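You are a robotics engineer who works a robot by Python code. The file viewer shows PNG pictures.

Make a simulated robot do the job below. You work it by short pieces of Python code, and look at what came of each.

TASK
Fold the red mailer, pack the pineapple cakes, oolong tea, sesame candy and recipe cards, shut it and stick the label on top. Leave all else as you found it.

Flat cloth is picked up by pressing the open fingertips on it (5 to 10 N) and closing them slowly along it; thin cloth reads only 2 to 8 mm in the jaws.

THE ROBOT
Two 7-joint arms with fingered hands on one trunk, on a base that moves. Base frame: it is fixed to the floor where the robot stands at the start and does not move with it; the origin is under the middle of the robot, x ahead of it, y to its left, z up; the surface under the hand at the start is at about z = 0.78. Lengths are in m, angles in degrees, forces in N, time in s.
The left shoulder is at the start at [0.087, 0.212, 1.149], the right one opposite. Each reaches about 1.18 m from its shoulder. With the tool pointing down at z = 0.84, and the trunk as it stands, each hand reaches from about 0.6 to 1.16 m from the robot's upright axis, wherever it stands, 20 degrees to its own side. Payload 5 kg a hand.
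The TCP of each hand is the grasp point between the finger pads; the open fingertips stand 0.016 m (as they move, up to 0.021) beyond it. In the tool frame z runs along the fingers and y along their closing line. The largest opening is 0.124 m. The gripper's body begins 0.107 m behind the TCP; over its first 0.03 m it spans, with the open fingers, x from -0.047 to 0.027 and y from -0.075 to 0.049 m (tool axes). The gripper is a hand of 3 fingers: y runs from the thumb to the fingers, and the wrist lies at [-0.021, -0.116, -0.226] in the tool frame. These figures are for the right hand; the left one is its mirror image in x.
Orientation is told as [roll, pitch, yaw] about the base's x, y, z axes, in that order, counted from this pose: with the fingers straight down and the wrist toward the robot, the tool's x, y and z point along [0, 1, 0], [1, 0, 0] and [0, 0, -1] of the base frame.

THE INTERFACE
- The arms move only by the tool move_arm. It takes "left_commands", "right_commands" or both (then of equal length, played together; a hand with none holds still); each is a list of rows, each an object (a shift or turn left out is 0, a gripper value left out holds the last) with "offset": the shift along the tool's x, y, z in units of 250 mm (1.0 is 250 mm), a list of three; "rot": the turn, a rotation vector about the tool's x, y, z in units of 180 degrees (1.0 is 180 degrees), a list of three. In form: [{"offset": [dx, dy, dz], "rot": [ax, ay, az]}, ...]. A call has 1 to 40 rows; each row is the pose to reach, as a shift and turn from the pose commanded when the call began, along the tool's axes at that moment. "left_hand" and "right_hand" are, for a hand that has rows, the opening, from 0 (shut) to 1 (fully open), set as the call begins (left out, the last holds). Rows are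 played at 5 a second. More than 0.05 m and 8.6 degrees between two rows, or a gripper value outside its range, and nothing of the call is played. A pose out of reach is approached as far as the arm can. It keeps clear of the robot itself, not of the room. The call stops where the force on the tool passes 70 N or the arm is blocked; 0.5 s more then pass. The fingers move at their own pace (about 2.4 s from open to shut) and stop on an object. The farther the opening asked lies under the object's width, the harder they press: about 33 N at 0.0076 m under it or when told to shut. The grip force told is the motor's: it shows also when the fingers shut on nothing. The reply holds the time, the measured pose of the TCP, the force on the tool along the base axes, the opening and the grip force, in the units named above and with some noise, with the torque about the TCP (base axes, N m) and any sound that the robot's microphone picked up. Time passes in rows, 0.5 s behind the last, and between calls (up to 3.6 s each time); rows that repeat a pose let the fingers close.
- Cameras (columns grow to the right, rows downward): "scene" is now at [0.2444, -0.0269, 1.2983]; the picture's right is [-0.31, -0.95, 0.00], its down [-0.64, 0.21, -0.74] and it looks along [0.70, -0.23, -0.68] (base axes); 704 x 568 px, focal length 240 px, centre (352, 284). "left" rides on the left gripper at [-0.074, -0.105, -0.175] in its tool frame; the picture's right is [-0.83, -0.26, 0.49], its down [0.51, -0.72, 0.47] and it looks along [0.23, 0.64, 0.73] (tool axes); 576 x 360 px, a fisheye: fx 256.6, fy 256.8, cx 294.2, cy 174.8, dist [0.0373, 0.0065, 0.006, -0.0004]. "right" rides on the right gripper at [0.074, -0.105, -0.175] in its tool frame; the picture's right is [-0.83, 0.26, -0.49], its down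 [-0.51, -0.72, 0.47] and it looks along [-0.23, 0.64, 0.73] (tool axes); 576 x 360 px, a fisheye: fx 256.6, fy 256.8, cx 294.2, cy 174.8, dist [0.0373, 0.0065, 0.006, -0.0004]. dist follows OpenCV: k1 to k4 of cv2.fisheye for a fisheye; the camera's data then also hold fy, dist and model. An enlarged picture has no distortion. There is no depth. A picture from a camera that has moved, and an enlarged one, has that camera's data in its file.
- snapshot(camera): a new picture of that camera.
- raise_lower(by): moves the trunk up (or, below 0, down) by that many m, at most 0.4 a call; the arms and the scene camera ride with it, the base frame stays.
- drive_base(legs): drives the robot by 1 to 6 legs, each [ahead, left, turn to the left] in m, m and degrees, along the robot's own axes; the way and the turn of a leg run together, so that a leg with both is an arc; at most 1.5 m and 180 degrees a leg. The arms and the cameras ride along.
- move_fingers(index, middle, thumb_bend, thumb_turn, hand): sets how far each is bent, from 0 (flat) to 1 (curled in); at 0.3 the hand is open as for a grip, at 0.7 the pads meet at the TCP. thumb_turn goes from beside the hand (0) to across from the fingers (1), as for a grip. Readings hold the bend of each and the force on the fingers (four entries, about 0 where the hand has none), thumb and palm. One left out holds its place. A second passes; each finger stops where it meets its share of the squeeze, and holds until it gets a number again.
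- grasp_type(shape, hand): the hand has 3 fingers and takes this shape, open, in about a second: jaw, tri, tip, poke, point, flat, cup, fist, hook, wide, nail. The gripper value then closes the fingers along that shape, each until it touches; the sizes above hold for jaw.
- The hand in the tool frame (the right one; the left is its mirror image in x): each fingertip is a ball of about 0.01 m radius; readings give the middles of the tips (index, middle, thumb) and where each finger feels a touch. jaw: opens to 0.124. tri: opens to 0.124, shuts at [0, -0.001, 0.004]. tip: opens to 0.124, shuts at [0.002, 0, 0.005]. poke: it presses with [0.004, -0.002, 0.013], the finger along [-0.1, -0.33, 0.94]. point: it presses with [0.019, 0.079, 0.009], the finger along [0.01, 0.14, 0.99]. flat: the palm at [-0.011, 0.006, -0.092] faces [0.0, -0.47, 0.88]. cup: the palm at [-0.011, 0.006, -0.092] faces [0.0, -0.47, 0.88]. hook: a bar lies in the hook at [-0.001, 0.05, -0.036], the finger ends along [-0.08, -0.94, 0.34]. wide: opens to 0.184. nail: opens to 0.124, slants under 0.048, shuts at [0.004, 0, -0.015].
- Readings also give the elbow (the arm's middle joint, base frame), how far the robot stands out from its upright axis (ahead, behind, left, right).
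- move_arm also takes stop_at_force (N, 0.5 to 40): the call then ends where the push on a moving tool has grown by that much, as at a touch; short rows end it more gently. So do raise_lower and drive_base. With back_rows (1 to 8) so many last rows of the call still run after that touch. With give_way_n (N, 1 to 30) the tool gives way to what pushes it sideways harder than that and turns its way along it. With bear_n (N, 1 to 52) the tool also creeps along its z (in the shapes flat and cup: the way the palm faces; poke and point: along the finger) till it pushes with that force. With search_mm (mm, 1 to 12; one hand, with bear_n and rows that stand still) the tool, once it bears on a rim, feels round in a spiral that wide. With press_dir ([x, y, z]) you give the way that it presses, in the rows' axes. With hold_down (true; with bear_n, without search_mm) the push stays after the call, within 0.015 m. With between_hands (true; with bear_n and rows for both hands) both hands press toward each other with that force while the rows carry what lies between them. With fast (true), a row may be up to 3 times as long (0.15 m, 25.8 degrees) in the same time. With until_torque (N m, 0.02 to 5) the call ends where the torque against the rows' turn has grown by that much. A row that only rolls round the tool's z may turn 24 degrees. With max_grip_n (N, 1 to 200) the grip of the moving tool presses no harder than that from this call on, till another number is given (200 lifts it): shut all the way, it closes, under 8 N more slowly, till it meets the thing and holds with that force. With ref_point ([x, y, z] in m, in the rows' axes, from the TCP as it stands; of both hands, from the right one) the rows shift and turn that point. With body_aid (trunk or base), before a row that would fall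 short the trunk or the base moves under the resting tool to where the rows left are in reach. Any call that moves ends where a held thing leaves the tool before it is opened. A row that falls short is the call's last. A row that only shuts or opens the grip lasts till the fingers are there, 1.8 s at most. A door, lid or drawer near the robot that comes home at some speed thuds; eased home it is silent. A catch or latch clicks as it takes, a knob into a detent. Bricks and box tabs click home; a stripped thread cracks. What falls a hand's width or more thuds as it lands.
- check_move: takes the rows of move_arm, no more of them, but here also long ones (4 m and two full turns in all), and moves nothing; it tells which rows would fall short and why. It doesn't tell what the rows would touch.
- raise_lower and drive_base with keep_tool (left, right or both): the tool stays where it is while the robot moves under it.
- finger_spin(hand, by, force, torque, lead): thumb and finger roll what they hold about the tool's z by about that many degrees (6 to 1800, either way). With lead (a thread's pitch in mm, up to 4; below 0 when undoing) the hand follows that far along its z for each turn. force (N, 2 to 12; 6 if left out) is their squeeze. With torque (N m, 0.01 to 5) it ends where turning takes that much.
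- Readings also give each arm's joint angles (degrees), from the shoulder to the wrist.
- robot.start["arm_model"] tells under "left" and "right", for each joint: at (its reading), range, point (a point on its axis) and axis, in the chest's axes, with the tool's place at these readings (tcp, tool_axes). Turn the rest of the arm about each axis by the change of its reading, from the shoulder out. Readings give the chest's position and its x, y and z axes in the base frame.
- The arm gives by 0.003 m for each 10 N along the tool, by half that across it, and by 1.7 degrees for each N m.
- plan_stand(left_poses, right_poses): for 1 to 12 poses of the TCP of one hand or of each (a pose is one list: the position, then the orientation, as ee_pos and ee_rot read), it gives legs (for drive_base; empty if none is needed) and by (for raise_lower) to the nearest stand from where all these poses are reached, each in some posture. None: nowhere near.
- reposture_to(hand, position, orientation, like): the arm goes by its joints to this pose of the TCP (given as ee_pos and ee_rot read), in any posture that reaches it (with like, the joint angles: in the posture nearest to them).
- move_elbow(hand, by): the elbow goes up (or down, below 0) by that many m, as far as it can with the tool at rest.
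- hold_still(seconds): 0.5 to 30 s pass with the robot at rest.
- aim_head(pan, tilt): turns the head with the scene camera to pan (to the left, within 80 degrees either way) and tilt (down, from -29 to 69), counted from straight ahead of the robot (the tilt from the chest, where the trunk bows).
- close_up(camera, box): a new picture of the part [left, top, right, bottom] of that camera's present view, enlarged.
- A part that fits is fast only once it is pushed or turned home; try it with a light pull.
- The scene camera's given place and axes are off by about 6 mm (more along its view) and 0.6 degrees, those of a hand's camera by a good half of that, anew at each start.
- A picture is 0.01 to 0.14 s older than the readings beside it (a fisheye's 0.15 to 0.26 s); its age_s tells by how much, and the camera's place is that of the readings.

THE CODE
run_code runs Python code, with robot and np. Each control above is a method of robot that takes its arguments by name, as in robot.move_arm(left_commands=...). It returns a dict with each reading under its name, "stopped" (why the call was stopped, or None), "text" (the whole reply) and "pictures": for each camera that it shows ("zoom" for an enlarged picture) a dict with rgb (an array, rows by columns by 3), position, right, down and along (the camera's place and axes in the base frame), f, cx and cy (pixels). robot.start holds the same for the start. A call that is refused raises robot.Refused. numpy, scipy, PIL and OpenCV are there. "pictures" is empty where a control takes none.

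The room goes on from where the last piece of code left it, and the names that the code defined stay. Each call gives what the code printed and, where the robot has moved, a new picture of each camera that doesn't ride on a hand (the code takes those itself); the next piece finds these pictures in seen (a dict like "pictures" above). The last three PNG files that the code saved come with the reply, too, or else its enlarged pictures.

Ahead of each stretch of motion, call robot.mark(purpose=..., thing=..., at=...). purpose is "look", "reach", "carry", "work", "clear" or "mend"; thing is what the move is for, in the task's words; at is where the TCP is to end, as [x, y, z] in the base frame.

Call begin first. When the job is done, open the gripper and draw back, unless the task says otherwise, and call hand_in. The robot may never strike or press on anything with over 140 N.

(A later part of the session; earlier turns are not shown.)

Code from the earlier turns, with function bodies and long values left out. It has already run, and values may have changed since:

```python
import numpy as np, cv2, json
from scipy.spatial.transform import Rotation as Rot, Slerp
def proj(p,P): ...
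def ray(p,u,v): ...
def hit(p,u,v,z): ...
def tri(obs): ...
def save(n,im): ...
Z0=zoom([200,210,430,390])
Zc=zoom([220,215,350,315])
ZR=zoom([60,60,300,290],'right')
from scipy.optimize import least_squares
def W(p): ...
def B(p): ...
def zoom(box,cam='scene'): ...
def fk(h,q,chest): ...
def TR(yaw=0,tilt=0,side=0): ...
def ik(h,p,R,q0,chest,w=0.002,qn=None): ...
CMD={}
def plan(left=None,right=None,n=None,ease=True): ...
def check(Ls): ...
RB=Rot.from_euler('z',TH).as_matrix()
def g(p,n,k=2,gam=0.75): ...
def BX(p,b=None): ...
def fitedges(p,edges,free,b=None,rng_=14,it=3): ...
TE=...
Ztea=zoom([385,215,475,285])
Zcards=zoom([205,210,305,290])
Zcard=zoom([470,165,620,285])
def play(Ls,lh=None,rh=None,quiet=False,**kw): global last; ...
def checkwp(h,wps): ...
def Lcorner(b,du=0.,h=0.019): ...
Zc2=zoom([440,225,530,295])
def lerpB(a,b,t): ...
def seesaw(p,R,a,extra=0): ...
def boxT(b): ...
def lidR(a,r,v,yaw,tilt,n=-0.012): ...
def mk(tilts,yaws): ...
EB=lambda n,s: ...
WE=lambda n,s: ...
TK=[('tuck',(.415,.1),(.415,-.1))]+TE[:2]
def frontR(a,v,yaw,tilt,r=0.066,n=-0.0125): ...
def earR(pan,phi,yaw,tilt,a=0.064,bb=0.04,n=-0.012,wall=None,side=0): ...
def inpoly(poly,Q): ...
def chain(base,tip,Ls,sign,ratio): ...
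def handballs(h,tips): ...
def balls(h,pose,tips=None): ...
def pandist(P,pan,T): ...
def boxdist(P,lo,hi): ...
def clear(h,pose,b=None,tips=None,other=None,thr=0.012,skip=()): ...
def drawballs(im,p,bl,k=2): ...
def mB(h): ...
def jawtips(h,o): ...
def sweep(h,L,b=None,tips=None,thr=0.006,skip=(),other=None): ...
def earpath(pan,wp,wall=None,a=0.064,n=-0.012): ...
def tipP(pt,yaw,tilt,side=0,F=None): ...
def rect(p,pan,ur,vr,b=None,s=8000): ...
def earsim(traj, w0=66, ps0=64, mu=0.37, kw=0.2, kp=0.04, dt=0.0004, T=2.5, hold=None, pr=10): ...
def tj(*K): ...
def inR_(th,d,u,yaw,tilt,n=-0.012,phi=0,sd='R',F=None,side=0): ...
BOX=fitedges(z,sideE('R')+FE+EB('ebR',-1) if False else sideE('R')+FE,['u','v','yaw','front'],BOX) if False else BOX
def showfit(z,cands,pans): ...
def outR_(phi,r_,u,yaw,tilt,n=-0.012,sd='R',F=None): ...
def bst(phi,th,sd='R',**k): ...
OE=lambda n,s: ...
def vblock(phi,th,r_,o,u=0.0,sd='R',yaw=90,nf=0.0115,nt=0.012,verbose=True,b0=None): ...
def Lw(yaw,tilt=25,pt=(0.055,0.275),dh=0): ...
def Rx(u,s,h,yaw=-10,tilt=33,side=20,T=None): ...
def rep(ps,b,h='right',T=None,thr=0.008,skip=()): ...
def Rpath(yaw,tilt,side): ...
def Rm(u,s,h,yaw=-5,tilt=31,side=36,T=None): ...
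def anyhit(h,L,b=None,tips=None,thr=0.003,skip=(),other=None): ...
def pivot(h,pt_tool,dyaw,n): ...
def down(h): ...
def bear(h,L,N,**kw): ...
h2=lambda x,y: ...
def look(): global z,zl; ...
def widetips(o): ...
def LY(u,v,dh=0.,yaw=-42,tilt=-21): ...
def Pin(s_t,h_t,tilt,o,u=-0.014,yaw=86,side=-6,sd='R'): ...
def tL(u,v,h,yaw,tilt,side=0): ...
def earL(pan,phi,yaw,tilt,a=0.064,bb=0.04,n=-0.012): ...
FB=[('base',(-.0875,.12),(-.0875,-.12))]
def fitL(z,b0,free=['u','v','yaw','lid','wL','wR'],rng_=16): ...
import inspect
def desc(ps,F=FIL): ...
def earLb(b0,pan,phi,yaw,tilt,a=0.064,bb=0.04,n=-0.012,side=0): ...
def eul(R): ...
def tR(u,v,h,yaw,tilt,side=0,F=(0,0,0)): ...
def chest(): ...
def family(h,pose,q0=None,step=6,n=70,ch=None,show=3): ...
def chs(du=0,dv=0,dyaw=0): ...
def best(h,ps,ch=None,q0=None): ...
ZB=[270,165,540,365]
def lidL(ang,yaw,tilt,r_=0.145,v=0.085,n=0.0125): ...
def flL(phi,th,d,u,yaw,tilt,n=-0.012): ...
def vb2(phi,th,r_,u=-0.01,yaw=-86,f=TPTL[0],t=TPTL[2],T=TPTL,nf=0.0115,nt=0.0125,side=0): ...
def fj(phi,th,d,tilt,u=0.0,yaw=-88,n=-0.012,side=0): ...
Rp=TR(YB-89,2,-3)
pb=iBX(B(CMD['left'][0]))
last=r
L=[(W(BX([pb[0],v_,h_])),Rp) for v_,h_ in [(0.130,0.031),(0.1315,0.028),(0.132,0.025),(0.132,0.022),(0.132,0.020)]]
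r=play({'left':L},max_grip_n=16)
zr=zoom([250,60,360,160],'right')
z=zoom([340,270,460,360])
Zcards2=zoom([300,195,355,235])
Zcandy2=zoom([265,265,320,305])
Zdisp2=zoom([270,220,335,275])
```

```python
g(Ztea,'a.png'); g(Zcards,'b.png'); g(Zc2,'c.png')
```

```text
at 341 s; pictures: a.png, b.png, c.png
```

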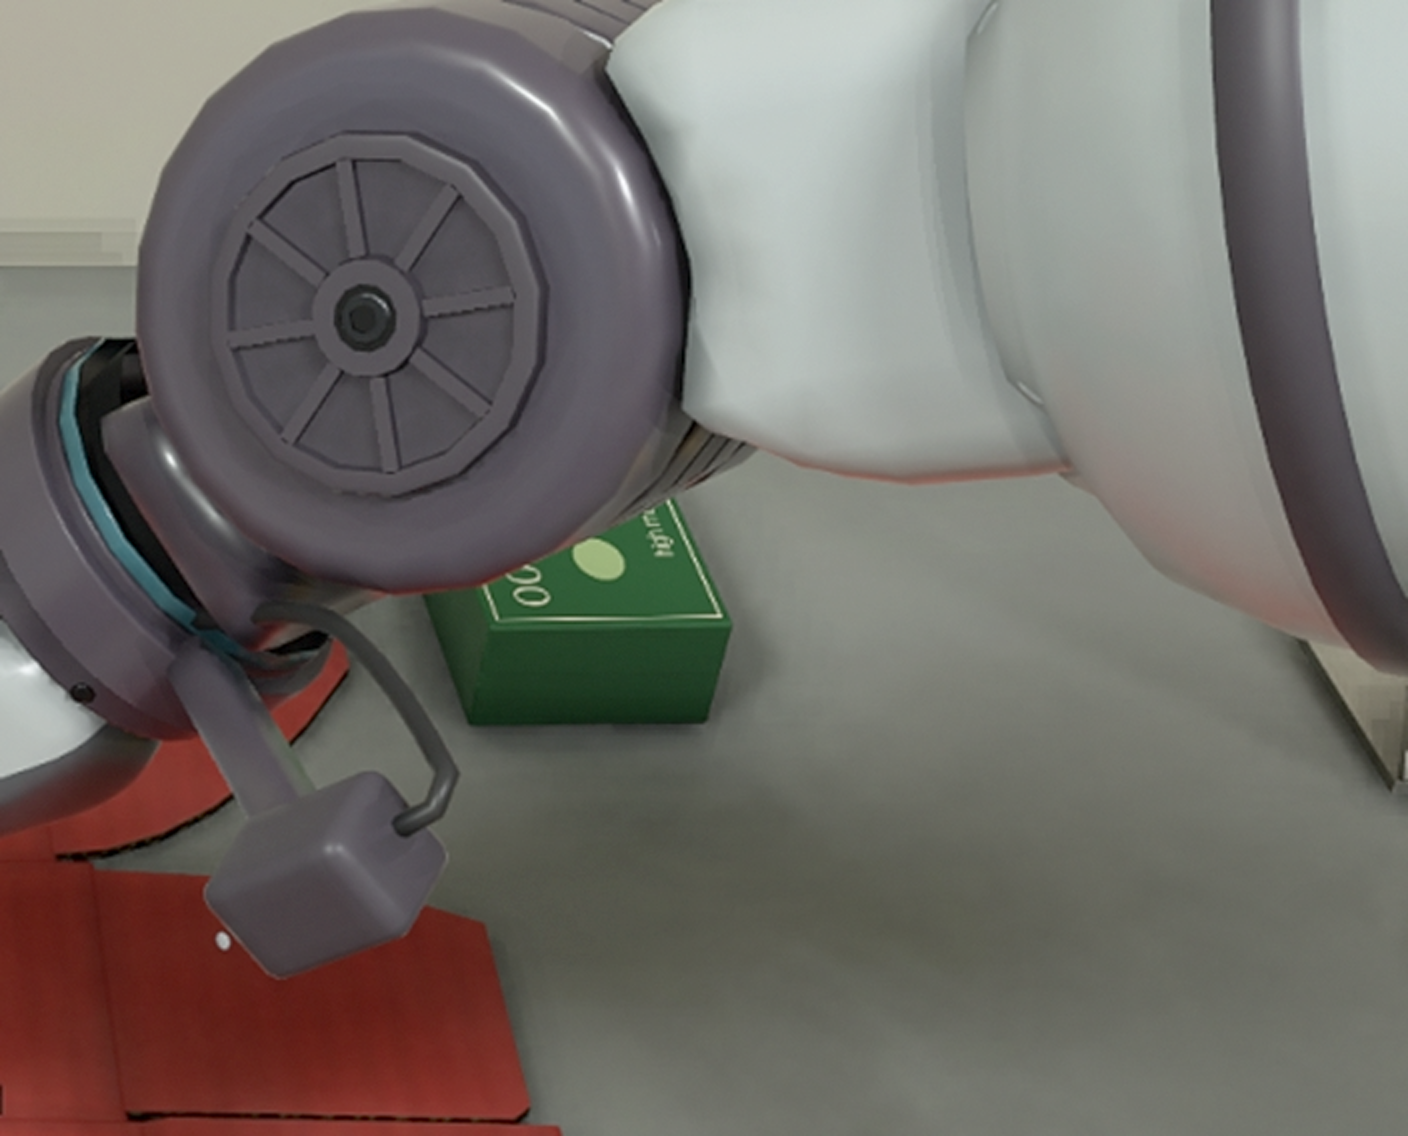

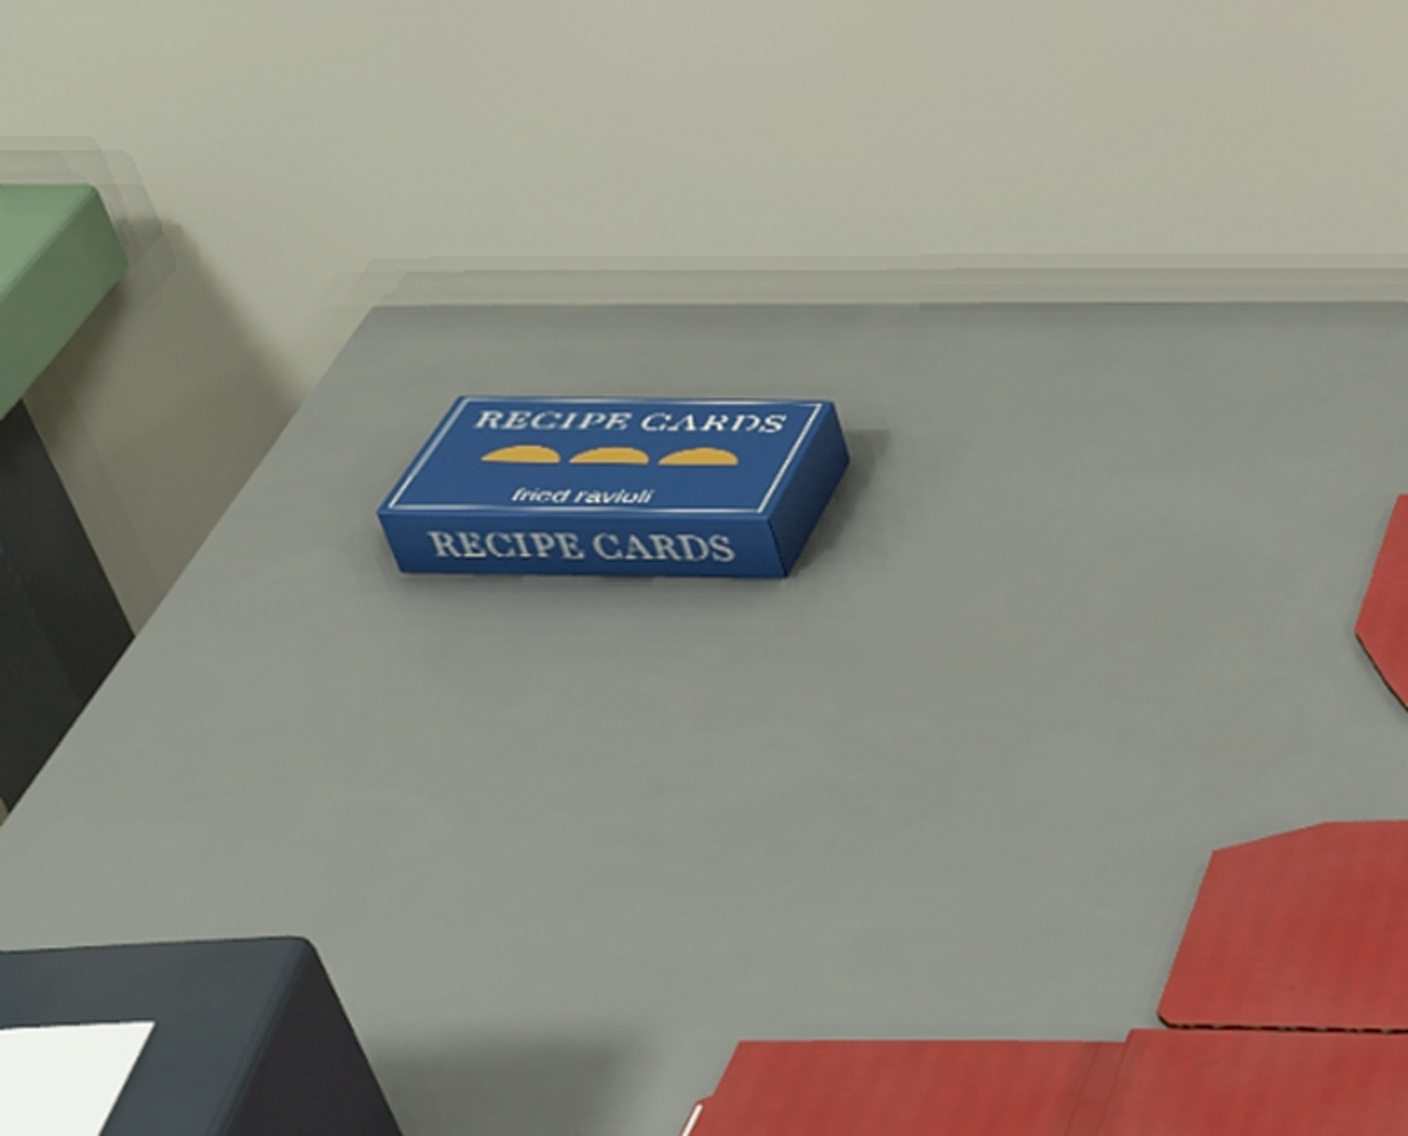

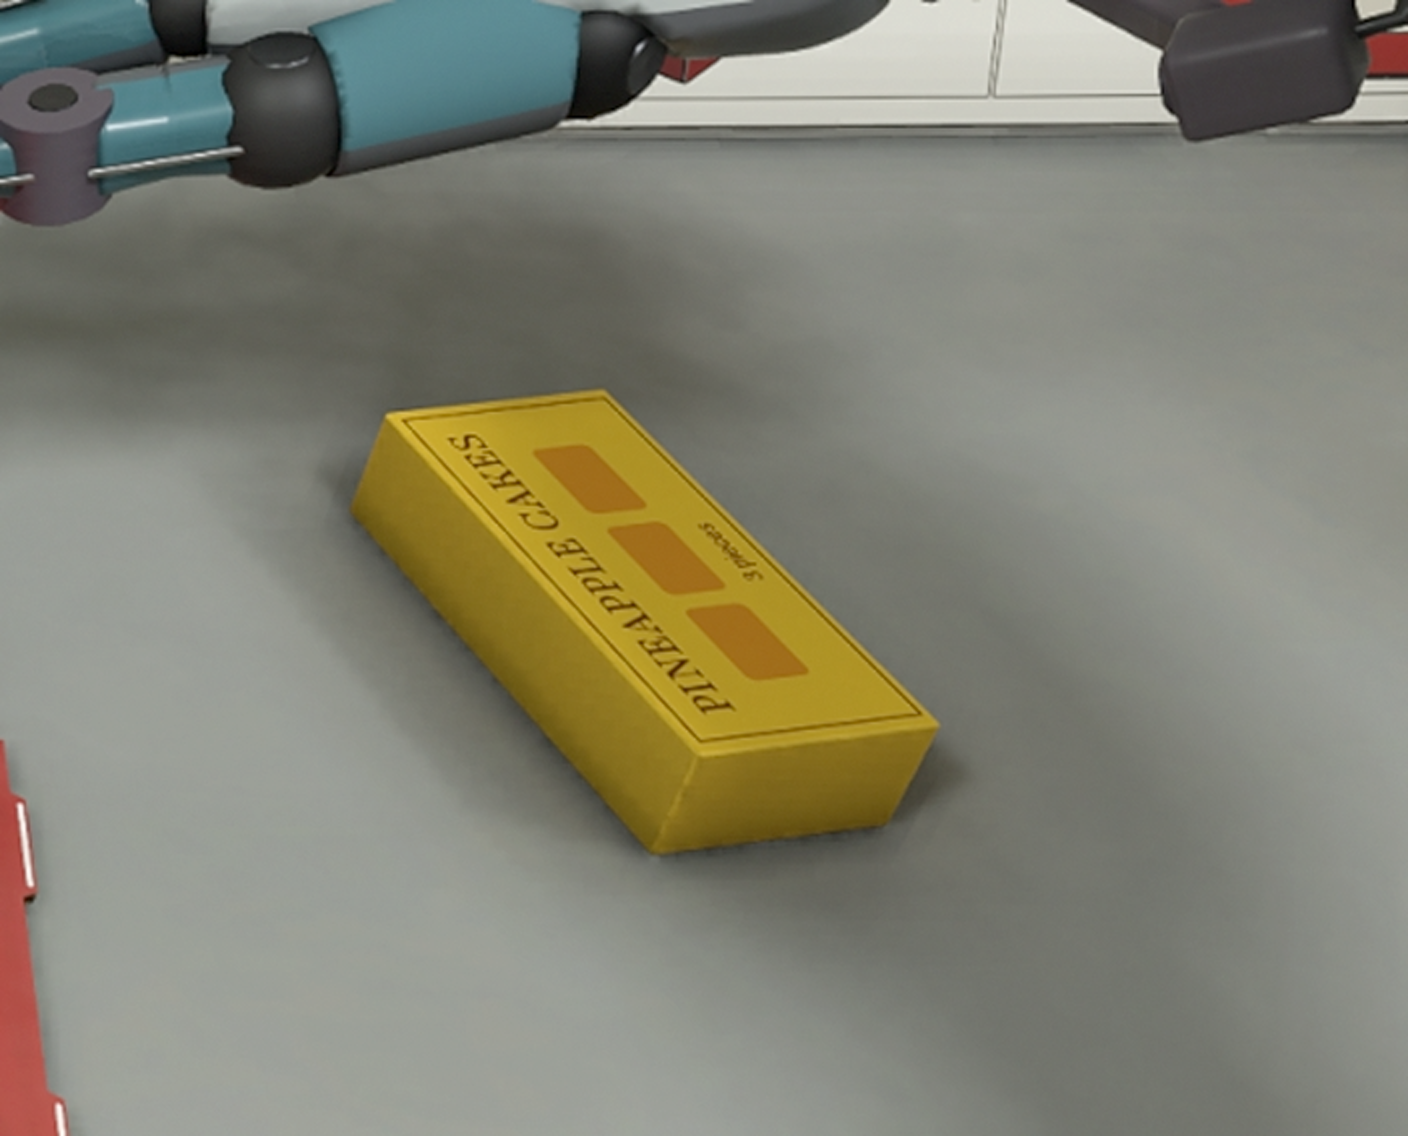

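```python
def cub(x,c):
    u,v,yaw,a,b_,h_=x[:6]; z0=x[6] if len(x)>6 else 0; Q=Rot.from_euler('z',yaw,degrees=True).as_matrix(); return np.array([u,v,z0])+Q@np.array([c[0]*a/2,c[1]*b_/2,c[2]*h_])
def fitcub(obs,x0,free=range(6)):
    free=list(free); x0=np.array(x0,float)
    def f(y):
        x=x0.copy(); x[free]=y; return np.concatenate([proj(p,W(cub(x,c)))-np.array(h2(*px)) for p,c,px in obs])
    s=least_squares(f,x0[free],x_scale=[10 if i==2 else 0.01 for i in free]); x=x0.copy(); x[free]=s.x; print(np.round(x,4),'px',np.round(np.abs(s.fun).max(),1)); return x
IT={}
# c=(sign u, sign v, top)
IT['cakes']=fitcub([(Zc2,(1,1,1),(387,413)),(Zc2,(1,-1,1),(604,390)),(Zc2,(-1,-1,1),(939,724)),(Zc2,(-1,1,1),(698,756)),(Zc2,(-1,1,0),(655,854)),(Zc2,(-1,-1,0),(887,823)),(Zc2,(1,1,0),(351,511))],[-0.03,-0.45,9,.12,.054,.03])
IT['cards']=fitcub([(Zcards,(1,1,1),(459,397)),(Zcards,(1,-1,1),(833,402)),(Zcards,(-1,-1,1),(769,515)),(Zcards,(-1,1,1),(378,511)),(Zcards,(-1,1,0),(400,572)),(Zcards,(-1,-1,0),(786,577)),(Zcards,(1,-1,0),(850,461))],[0.32,0.39,0,.06,.105,.025])
IT['candy']=fitcub([(Zcandy2,(1,1,1),(431,317)),(Zcandy2,(1,-1,1),(1084,392)),(Zcandy2,(-1,-1,1),(958,667)),(Zcandy2,(-1,1,1),(272,585)),(Zcandy2,(-1,1,0),(311,723)),(Zcandy2,(-1,-1,0),(984,804)),(Zcandy2,(1,-1,0),(1108,527))],[-0.155,0.4,0,.055,.09,.028])
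IT['tea']=fitcub([(Ztea,(-1,-1,1),(731,625)),(Ztea,(-1,1,1),(490,626)),(Ztea,(-1,1,0),(470,723)),(Ztea,(-1,-1,0),(707,721))],[0.265,-0.25,0,.083,.053,.035],[0,1,2,4,5])
def drawcub(p,x,im=None,k=2):
    im=cv2.resize(np.clip((p['rgb']/255.)**0.75*255,0,255).astype(np.uint8),None,fx=k,fy=k,interpolation=cv2.INTER_CUBIC) if im is None else im
    C=[(a,b_,c) for a in (-1,1) for b_ in (-1,1) for c in (0,1)]
    for c1 in C:
        for c2 in C:
            if c1<c2 and sum(i!=j for i,j in zip(c1,c2))==1:
                uv=(proj(p,W(np.linspace(cub(x,c1),cub(x,c2),6)))+0.5)*k-0.5; cv2.polylines(im,[np.round(np.clip(uv,-5000,5000)).astype(np.int32)],False,(0,255,255),1,cv2.LINE_AA)
    return im
for k in ['S0','Z0','Zall','Za','Zb','Zc','ZR','Zd','Zh','Z1','Z']:
    p=globals()[k]; print(k,np.round(B(p['position']),2),round(p['f']),np.round(proj(p,W(cub(IT['tea'],(0,0,1))))))
```

```text
[-0.0224 -0.4515  9.3944  0.1239  0.0542  0.0268] px 1.2
[ 0.3229  0.3874 -2.1209  0.0565  0.1043  0.0191] px 0.8
[-0.16    0.3951 -1.9903  0.0496  0.0844  0.0226] px 0.6
[ 0.2702 -0.2581 -0.0293  0.083   0.0541  0.0267] px 0.5
S0 [-0.46  0.19  0.52] 240 [351. 230.]
Z0 [-0.46  0.19  0.52] 734 [462.  68.]
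Zall [-0.46  0.19  0.52] 349 [382. 116.]
Za [-0.46  0.19  0.52] 1513 [ 925. -476.]
Zb [-0.46  0.19  0.52] 1513 [168. -66.]
Zc [-0.46  0.19  0.52] 1298 [708.  92.]
ZR [-0.22 -0.19  0.34] 430 [511.  98.]
Zd [-0.46  0.19  0.52] 1361 [1453. -471.]
Zh [-0.46  0.19  0.52] 1238 [-170.  320.]
Z1 [-0.46 -0.    0.52] 662 [542. 138.]
Z [-0.68 -0.    0.52] 1205 [ 42. 354.]
at 341 s; pictures: none, as the robot has not moved
```

```python
def crop(p,x,half=60,k=8,name='a.png'):
    im=drawcub(p,x,k=k); c=(proj(p,W(cub(x,(0,0,.5))))*k).astype(int); y0,x0=max(c[1]-half*k,0),max(c[0]-half*k,0); save(name,im[y0:c[1]+half*k,x0:c[0]+half*k]); return x0,y0
print(crop(Z0,IT['tea'],60,8,'a.png'),crop(Zc,IT['tea'],90,5,'b.png'),crop(ZR,IT['tea'],70,7,'c.png'))
```

```text
(np.int64(3214), np.int64(138)) (np.int64(3092), np.int64(89)) (np.int64(3059), np.int64(254))
at 341 s; pictures: a.png, b.png, c.png
```

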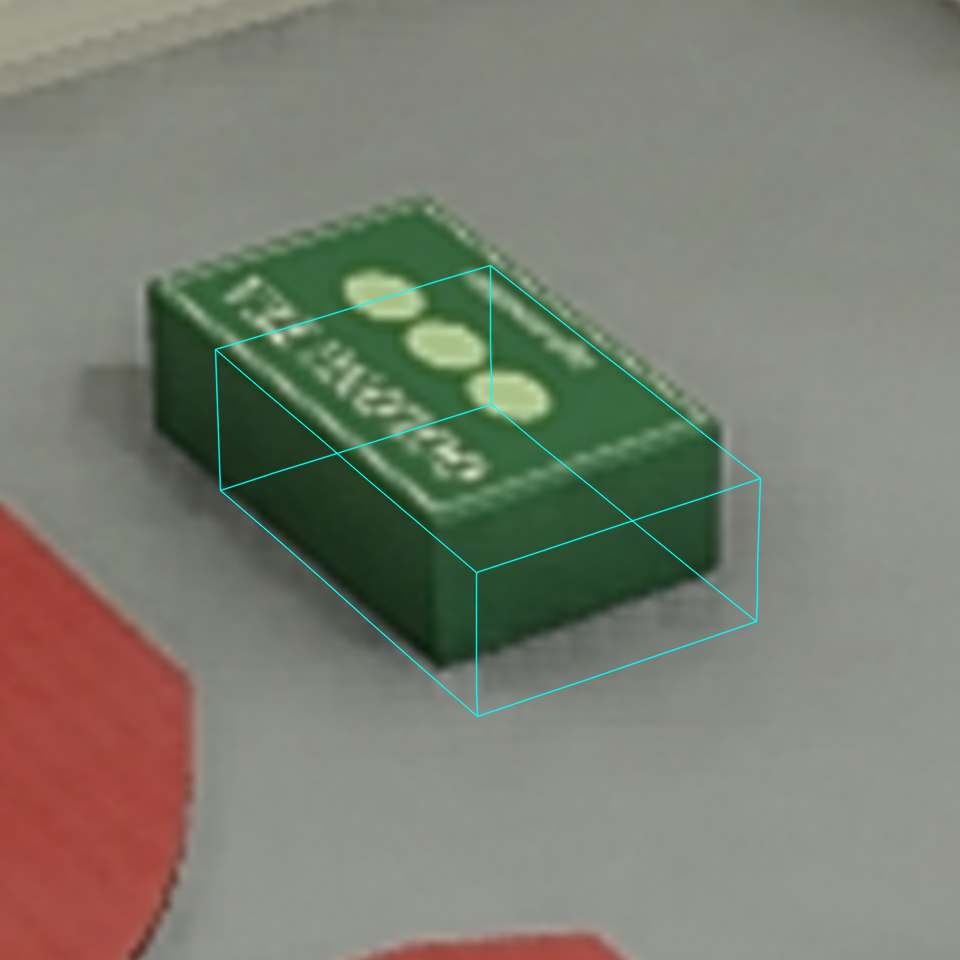

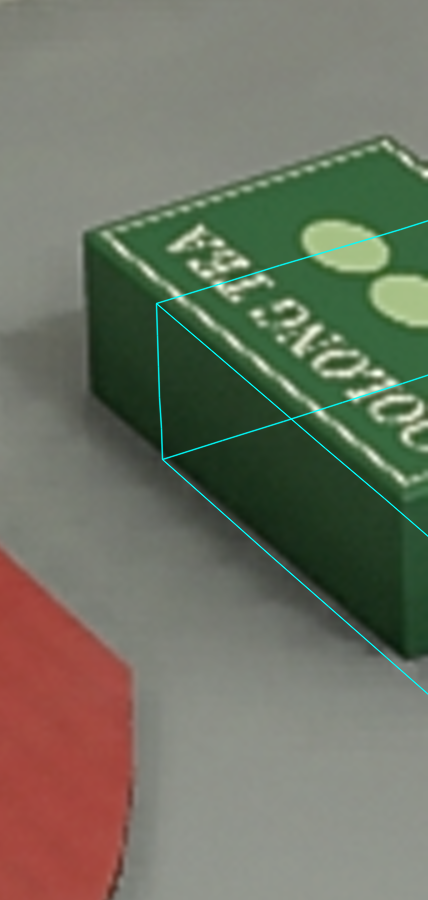

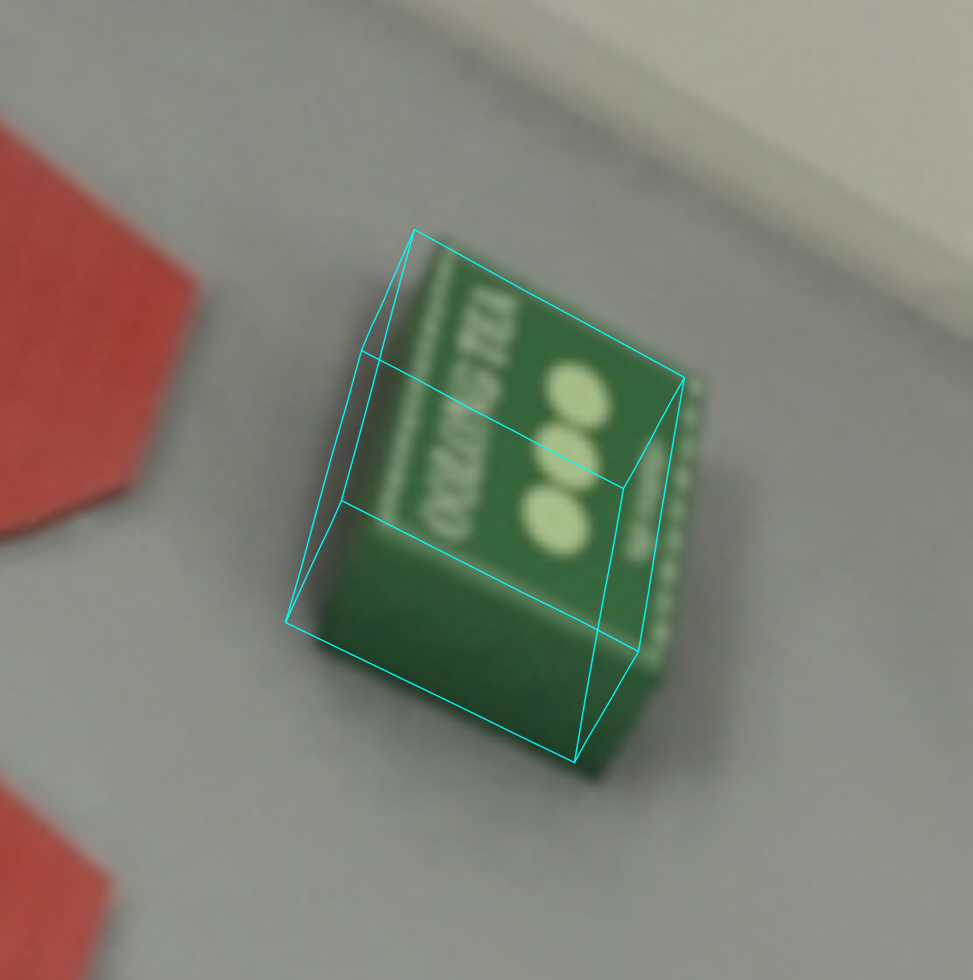

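```python
Zk=zoom([500,140,700,300]); g(Zk,'a.png'); g(Zcard,'b.png'); print(np.round(B(Zcard['position']),3))
print(B(hit(Ztea,*h2(1397,788),0.78)))
```

```text
[-0.459 -0.001  0.517]
[ 0.20215259 -0.43326817  0.        ]
at 341 s; pictures: a.png, b.png
```

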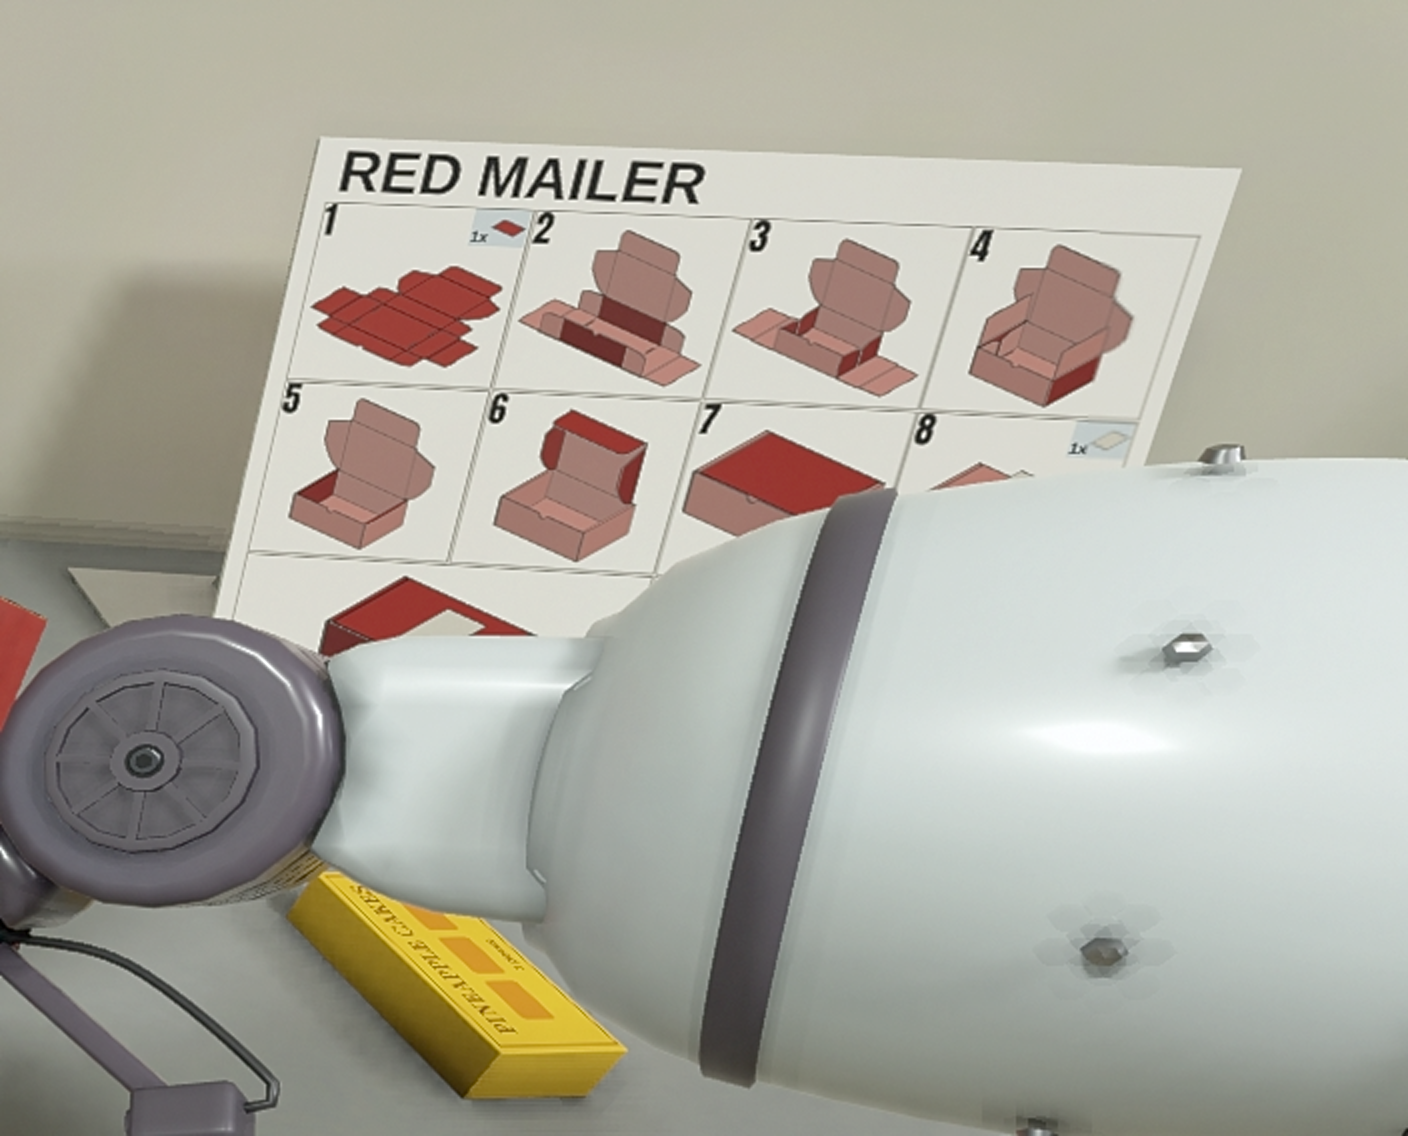

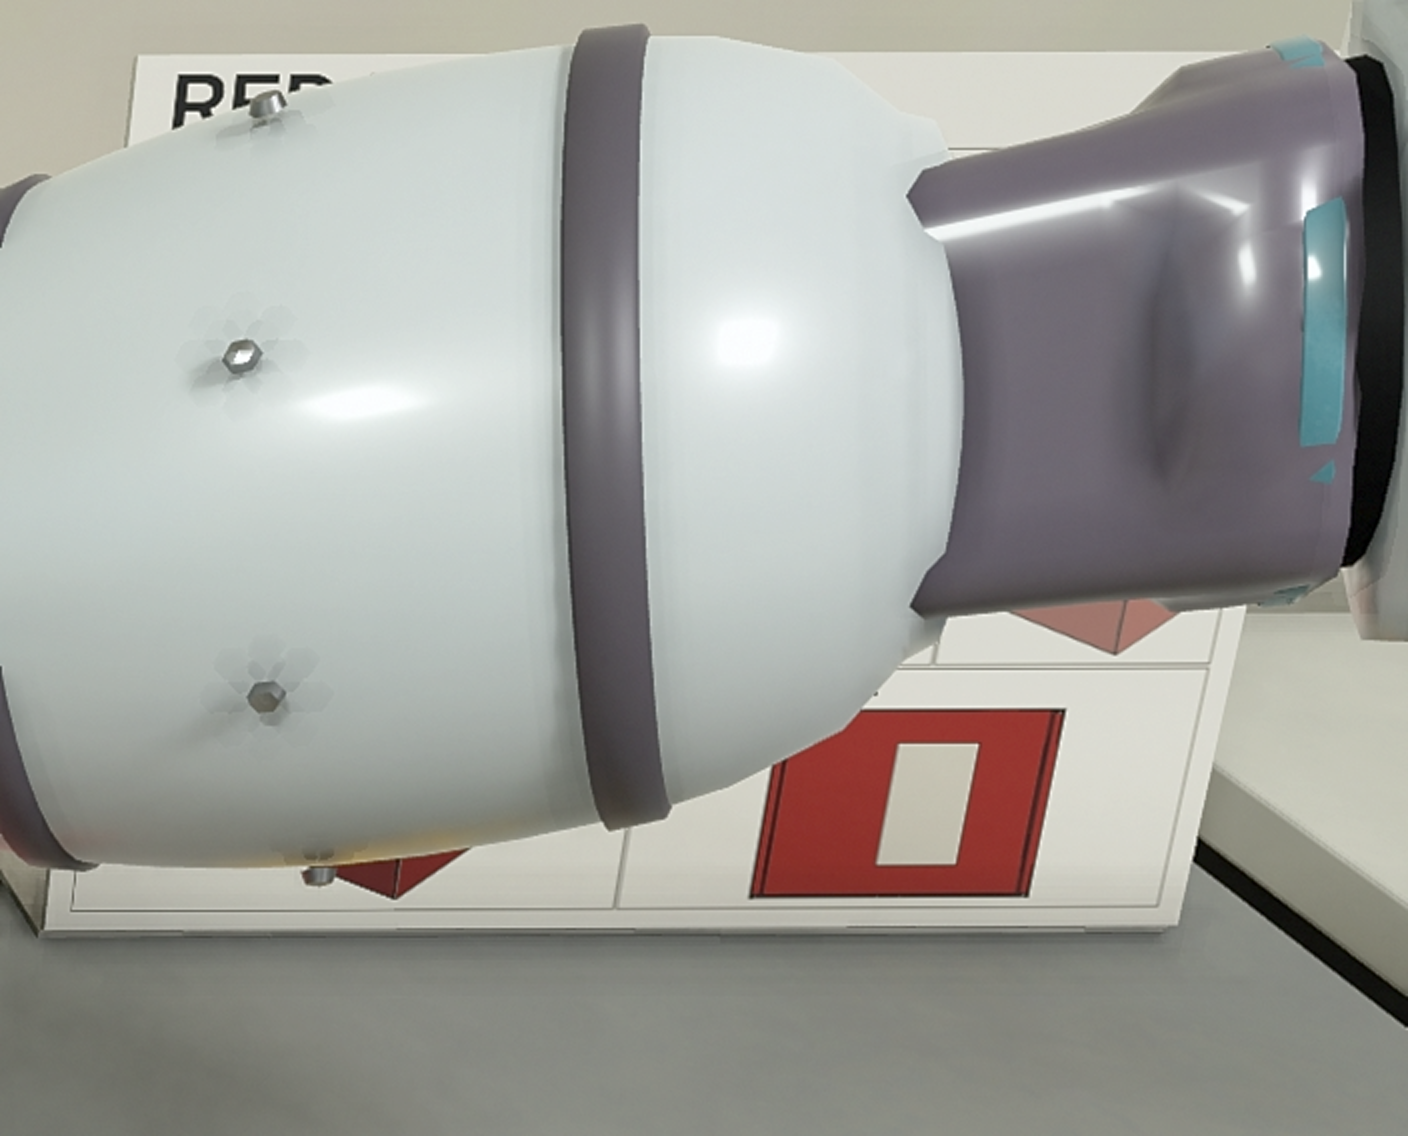

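```python
d=ray(Zk,*h2(319,138))@RB; o=B(Zk['position']); TLc=o+d*(-0.433-o[1])/d[1]; print('card top-left',TLc)
IT['tea']=np.array([0.273,-0.258,0,0.088,0.054,0.027])
def chS(u,v,hd,ch0=None):
    """chest pose for a stand at table (u,v), heading hd in the table frame"""
    cp,cR=ch0 or chest(); x,y,h0=last['robot x, y, heading']; Q=Rot.from_euler('z',hd+np.degrees(np.arctan2(RB[1,0],RB[0,0]))-h0,degrees=True).as_matrix()
    return W([u,v,0])*[1,1,0]+Q@(cp-[x,y,0]),Q@cR
def BXb(b,p): return np.array([b['u'],b['v'],0])+Rot.from_euler('z',b['yaw'],degrees=True).as_matrix()@np.array(p,float)
def keys(bu,bv):
    b=dict(BOX,u=bu,v=bv,yaw=0.)
    KR={'cakes':(np.r_[IT['cakes'][:2],0.018],TR(99.4,0,-18)),'pl_cakes':(BXb(b,[0.008,-0.038,0.021]),TR(90,0,-18)),'tea':(np.r_[IT['tea'][:2],0.018],TR(90,0,-22)),'pl_tea':(BXb(b,[0.02,0.045,0.021]),TR(90,0,-22)),'up_tea':(BXb(b,[0.0,0.045,0.12]),TR(90,0,-22))}
    KL={'candy':(np.r_[IT['candy'][:2],0.016],TR(-2,0,10)),'pl_candy':(BXb(b,[0.02,0.045,0.046]),TR(-90,0,10)),'cards':(np.r_[IT['cards'][:2],0.015],TR(-2,4,10)),'pl_cards':(BXb(b,[0.0,-0.038,0.045]),TR(-90,4,10))}
    return KR,KL
for (su,sv,hd),(bu,bv) in [((-0.75,0.03,0),(-0.10,0.0)),((-0.75,0.06,3),(-0.08,-0.02)),((-0.72,0.06,0),(-0.06,-0.02))]:
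    print('-- stand',su,sv,hd,'box',bu,bv); ch=chS(su,sv,hd); KR,KL=keys(bu,bv)
    for k,ps in KR.items(): print('  R',k,*best('right',ps,ch,q0=[-30,110,50,90,100,-40,-50]))
    for k,ps in KL.items(): print('  L',k,*best('left',ps,ch))
```

```text
card top-left [ 0.35397982 -0.433       0.26260312]
-- stand -0.75 0.03 0 box -0.1 0.0
  R cakes [-45, 111, 57, 82, 142, -59, -115] 21 0.0 [-0.47, -0.62, 0.39]
  R pl_cakes [-49, 131, 64, 117, 85, -29, -28] 16 0.0 [-0.33, -0.52, 0.4]
  R tea [-63, 144, 81, 49, 135, -46, -103] 3 0.007 [-0.26, -0.43, 0.32]
  R pl_tea [-58, 138, 74, 116, 68, -35, -14] 8 0.0 [-0.29, -0.47, 0.35]
  R up_tea [-55, 136, 83, 121, 76, -44, -15] 11 0.0 [-0.3, -0.49, 0.38]
  L candy [146, 78, -134, 133, 37, -61, 68] 11 0.0 [-0.54, 0.71, 0.39]
  L pl_candy [131, 42, -113, 111, 100, -34, -31] 33 0.0 [-0.29, 0.54, 0.41]
  L cards [97, 23, -38, 46, 30, -58, 6] 44 0.0 [-0.25, 0.41, 0.19]
  L pl_cards [130, 35, -111, 112, 91, -30, -19] 32 0.0 [-0.26, 0.49, 0.4]
-- stand -0.75 0.06 3 box -0.08 -0.02
  R cakes [-42, 107, 54, 80, 142, -62, -118] 22 0.0 [-0.47, -0.59, 0.39]
  R pl_cakes [-41, 125, 53, 116, 98, -25, -43] 22 0.0 [-0.35, -0.51, 0.43]
  R tea [-63, 144, 81, 39, 138, -58, -108] 3 0.002 [-0.24, -0.38, 0.32]
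  R pl_tea [-47, 132, 61, 116, 76, -26, -20] 15 0.0 [-0.3, -0.46, 0.41]
  R up_tea [-46, 128, 72, 121, 84, -37, -23] 19 0.0 [-0.32, -0.49, 0.42]
  L candy [142, 69, -130, 133, 37, -63, 74] 11 0.0 [-0.5, 0.72, 0.41]
  L pl_candy [127, 32, -106, 104, 98, -38, -29] 40 0.0 [-0.27, 0.53, 0.38]
  L cards [101, 19, -48, 43, 34, -56, 10] 41 0.0 [-0.25, 0.43, 0.21]
  L pl_cards [125, 26, -105, 104, 91, -34, -20] 40 0.0 [-0.24, 0.48, 0.37]
-- stand -0.72 0.06 0 box -0.06 -0.02
  R cakes [-43, 107, 55, 84, 141, -61, -116] 23 0.0 [-0.47, -0.6, 0.39]
  R pl_cakes [-47, 126, 61, 116, 95, -29, -41] 19 0.0 [-0.33, -0.52, 0.4]
  R tea [-63, 144, 82, 45, 135, -57, -105] 3 0.001 [-0.23, -0.4, 0.32]
  R pl_tea [-54, 134, 69, 116, 75, -31, -22] 12 0.0 [-0.28, -0.47, 0.38]
  R up_tea [-47, 131, 74, 121, 83, -38, -22] 16 0.0 [-0.3, -0.49, 0.42]
  L candy [151, 75, -141, 138, 34, -64, 75] 6 0.0 [-0.49, 0.73, 0.41]
  L pl_candy [127, 37, -106, 108, 94, -38, -26] 36 0.0 [-0.23, 0.53, 0.38]
  L cards [105, 33, -71, 57, 47, -55, 25] 55 0.0 [-0.23, 0.51, 0.25]
  L pl_cards [125, 30, -105, 108, 87, -34, -15] 36 0.0 [-0.2, 0.48, 0.37]
at 341 s; pictures: none, as the robot has not moved
```

```python
ch=chS(-0.76,0.03,0); KR,KL=keys(-0.09,0.0)
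for k,ps in KR.items(): print('  R',k,*best('right',ps,ch,q0=[125,45,-105,100,100,-40,-40]))
pre=(np.r_[IT['cakes'][:2],0.13],TR(99.4,0,-18))
for S_ in [(np.array([-0.12,-0.40,0.15]),TR(92,0,-16)),(np.array([-0.12,-0.25,0.16]),TR(92,0,-16))]:
    qa=np.array(best('right',S_,ch,q0=[-44,115,57,100,125,-45,-80])[0],float); qb=np.array(best('right',pre,ch,q0=[135,70,-122,85,140,-60,-110])[0],float)
    for qb in (qb,ik('right',W(pre[0]),pre[1],np.array([100,75,-90,85,140,-60,-110.]),ch)[0]):
        print(qa,np.round(qb))
        for s in np.linspace(0,1,9):
            p,R,P=fk('right',qa+(qb-qa)*s,ch); print('   ',np.round(B(p),3),eul(R),'wrist',np.round(B(P[5]),2),'elbow',np.round(B(P[3]),2))
```

```text
R cakes [93, 68, -65, 80, 119, -72, -104] 43 0.0 [-0.49, -0.61, 0.28]
  R pl_cakes [129, 49, -114, 114, 89, -30, -32] 30 0.0 [-0.34, -0.52, 0.39]
  R tea [103, 13, -1, 24, 46, -83, -110] 22 0.0 [-0.23, -0.28, 0.24]
  R pl_tea [130, 39, -115, 113, 72, -28, -13] 31 0.0 [-0.28, -0.45, 0.4]
  R up_tea [140, 40, -115, 118, 82, -31, -14] 26 0.0 [-0.31, -0.47, 0.47]
[-27.  99.  57. 105. 127. -62. -85.] [115.  71. -82.  83. 125. -75. -99.]
    [-0.12  -0.397  0.149] [ 92.2  -0.2 -15.9] wrist [-0.16 -0.51  0.37] elbow [-0.58 -0.65  0.4 ]
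    [-0.129 -0.46   0.151] [ 87.6  -0.8 -16.5] wrist [-0.18 -0.57  0.37] elbow [-0.61 -0.65  0.4 ]
    [-0.139 -0.504  0.141] [ 84.3   0.4 -16.7] wrist [-0.19 -0.62  0.36] elbow [-0.64 -0.66  0.38]
    [-0.142 -0.525  0.123] [ 82.8   2.7 -16.6] wrist [-0.2  -0.64  0.34] elbow [-0.64 -0.66  0.35]
    [-0.133 -0.525  0.103] [ 83.5   5.1 -16.4] wrist [-0.19 -0.65  0.31] elbow [-0.63 -0.66  0.33]
    [-0.112 -0.508  0.088] [ 86.2   6.8 -16.3] wrist [-0.17 -0.65  0.3 ] elbow [-0.61 -0.65  0.31]
    [-0.084 -0.482  0.085] [ 90.4   6.8 -16.7] wrist [-0.13 -0.62  0.29] elbow [-0.57 -0.64  0.3 ]
    [-0.052 -0.458  0.096] [ 95.2   4.5 -17.2] wrist [-0.09 -0.59  0.31] elbow [-0.53 -0.63  0.31]
    [-0.022 -0.446  0.123] [ 99.6  -0.3 -17.5] wrist [-0.05 -0.57  0.35] elbow [-0.49 -0.62  0.35]
[-27.  99.  57. 105. 127. -62. -85.] [ 118.   72.  -85.   83.  127.  -75. -100.]
    [-0.12  -0.397  0.149] [ 92.2  -0.2 -15.9] wrist [-0.16 -0.51  0.37] elbow [-0.58 -0.65  0.4 ]
    [-0.129 -0.459  0.151] [ 87.7  -0.8 -16.5] wrist [-0.18 -0.57  0.37] elbow [-0.61 -0.65  0.4 ]
    [-0.138 -0.503  0.142] [ 84.4   0.6 -16.8] wrist [-0.19 -0.62  0.36] elbow [-0.64 -0.66  0.38]
    [-0.141 -0.524  0.125] [ 82.9   3.  -16.7] wrist [-0.2  -0.64  0.34] elbow [-0.64 -0.66  0.36]
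    [-0.132 -0.524  0.105] [ 83.6   5.5 -16.6] wrist [-0.19 -0.65  0.31] elbow [-0.63 -0.66  0.33]
    [-0.111 -0.507  0.091] [ 86.3   7.2 -16.6] wrist [-0.16 -0.65  0.3 ] elbow [-0.61 -0.65  0.31]
    [-0.083 -0.482  0.088] [ 90.5   7.2 -17. ] wrist [-0.13 -0.62  0.29] elbow [-0.57 -0.64  0.3 ]
    [-0.051 -0.46   0.101] [ 95.2   4.8 -17.6] wrist [-0.09 -0.6   0.31] elbow [-0.53 -0.63  0.32]
    [-0.022 -0.451  0.13 ] [ 99.4   0.  -18. ] wrist [-0.05 -0.57  0.35] elbow [-0.49 -0.62  0.35]
[-37. 107.  69. 116. 119. -53. -66.] [115.  71. -82.  83. 125. -75. -99.]
    [-0.123 -0.245  0.163] [ 93.   -0.  -16.1] wrist [-0.16 -0.36  0.39] elbow [-0.51 -0.63  0.41]
    [-0.115 -0.346  0.174] [ 87.   -3.8 -17.1] wrist [-0.17 -0.44  0.4 ] elbow [-0.56 -0.64  0.43]
    [-0.122 -0.431  0.175] [ 81.8  -4.3 -17.7] wrist [-0.18 -0.52  0.4 ] elbow [-0.61 -0.65  0.42]
    [-0.131 -0.488  0.161] [ 78.7  -2.3 -17.4] wrist [-0.2  -0.58  0.39] elbow [-0.64 -0.66  0.4 ]
    [-0.132 -0.514  0.136] [ 78.5   0.8 -16.8] wrist [-0.2  -0.62  0.36] elbow [-0.64 -0.66  0.36]
    [-0.118 -0.51   0.11 ] [ 81.2   3.8 -16.2] wrist [-0.18 -0.63  0.32] elbow [-0.62 -0.65  0.33]
    [-0.091 -0.488  0.095] [ 86.4   5.2 -16.3] wrist [-0.14 -0.62  0.31] elbow [-0.58 -0.65  0.31]
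    [-0.057 -0.462  0.099] [ 93.    4.  -16.9] wrist [-0.09 -0.59  0.31] elbow [-0.54 -0.64  0.31]
    [-0.022 -0.446  0.123] [ 99.6  -0.3 -17.5] wrist [-0.05 -0.57  0.35] elbow [-0.49 -0.62  0.35]
[-37. 107.  69. 116. 119. -53. -66.] [ 118.   72.  -85.   83.  127.  -75. -100.]
    [-0.123 -0.245  0.163] [ 93.   -0.  -16.1] wrist [-0.16 -0.36  0.39] elbow [-0.51 -0.63  0.41]
    [-0.115 -0.346  0.174] [ 87.   -3.7 -17.1] wrist [-0.17 -0.44  0.4 ] elbow [-0.56 -0.64  0.43]
    [-0.122 -0.431  0.175] [ 81.8  -4.1 -17.6] wrist [-0.18 -0.52  0.4 ] elbow [-0.61 -0.65  0.42]
    [-0.131 -0.488  0.162] [ 78.7  -2.  -17.5] wrist [-0.2  -0.58  0.39] elbow [-0.64 -0.66  0.4 ]
    [-0.132 -0.513  0.137] [ 78.5   1.2 -16.8] wrist [-0.2  -0.62  0.36] elbow [-0.64 -0.66  0.36]
    [-0.117 -0.51   0.112] [ 81.3   4.3 -16.4] wrist [-0.18 -0.63  0.33] elbow [-0.62 -0.65  0.33]
    [-0.09  -0.488  0.099] [ 86.5   5.7 -16.6] wrist [-0.14 -0.62  0.31] elbow [-0.58 -0.65  0.31]
    [-0.056 -0.463  0.103] [ 93.1   4.4 -17.3] wrist [-0.1  -0.6   0.32] elbow [-0.54 -0.64  0.32]
    [-0.022 -0.451  0.13 ] [ 99.4   0.  -18. ] wrist [-0.05 -0.57  0.35] elbow [-0.49 -0.62  0.35]
at 341 s; pictures: none, as the robot has not moved
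```

```python
z=zoom(ZB)
E2=FB+TK+TE[2:]+[('wR',(0.306,-0.193),(0.332,-0.12))]
b=fitedges(z,E2,['u','v','yaw','lid'],BOX,rng_=12)
BOX.update({k:float(b[k]) for k in ['u','v','yaw','lid']}); YB=BOX['yaw']
bT=dict(BOX,u=-0.085,v=0.0,yaw=0.0)
def carry(ps,b0,b1,s=1.0):
    bb={k:b0[k]+(b1[k]-b0[k])*s for k in ('u','v','yaw')}; Q0=Rot.from_euler('z',b0['yaw'],degrees=True).as_matrix(); q=Q0.T@(ps[0]-[b0['u'],b0['v'],0])
    return BXb(bb,q),Rot.from_euler('z',bb['yaw']-b0['yaw'],degrees=True).as_matrix()@ps[1]
TRn=np.array(last['right_fingertips']); Rk=tR(0.0745,-0.032,0.035,86,2,-20,TRn[1]); rep(Rk,BOX,'right',TRn,thr=0.02)
Lk=(mB('left')[0]+[0,0,0.0005],CMD['left'][1])
up_=(mB('right')[0]+[0,0,0.006],CMD['right'][1])
Ls=plan(left=[Lk],right=[up_,Rk],n=4); print(check(Ls).split('\n')[0]); sweep('right',Ls['right'][1:],BOX,TRn,thr=0.004)
sv_={h:CMD[h] for h in CMD}; CMD['left'],CMD['right']=Ls['left'][-1],Ls['right'][-1]
L2=plan(left=[carry(Lk,BOX,bT,s) for s in (.5,1)],right=[carry(Rk,BOX,bT,s) for s in (.5,1)],n=8); CMD.update(sv_)
Ls={h:Ls[h]+L2[h] for h in Ls}; print(len(Ls['left']),check(Ls).split('\n')[0])
```

```text
{'u': -0.2118, 'v': 0.0175, 'yaw': 3.8054, 'lid': -7.4771} 63 of 63 med px 0.49
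[[0.053, -0.031, 0.027], [0.074, -0.032, 0.035], [0.057, -0.083, 0.03]] indextip-base 15, thumbtip-base 17, middletip-back 3, middle-back 7, thumbtip-back 20, middle-lid 16, thumb-ebR 11, thumb-outR 14, thumb-spR 7, thumb-inR 6, thumbtip-inR 18, indextip-table 17, thumbtip-table 19
every row is in reach
   right 2 middletip-back 3
12 every row is in reach
at 341 s; pictures: scene, 582_zoom.png
```

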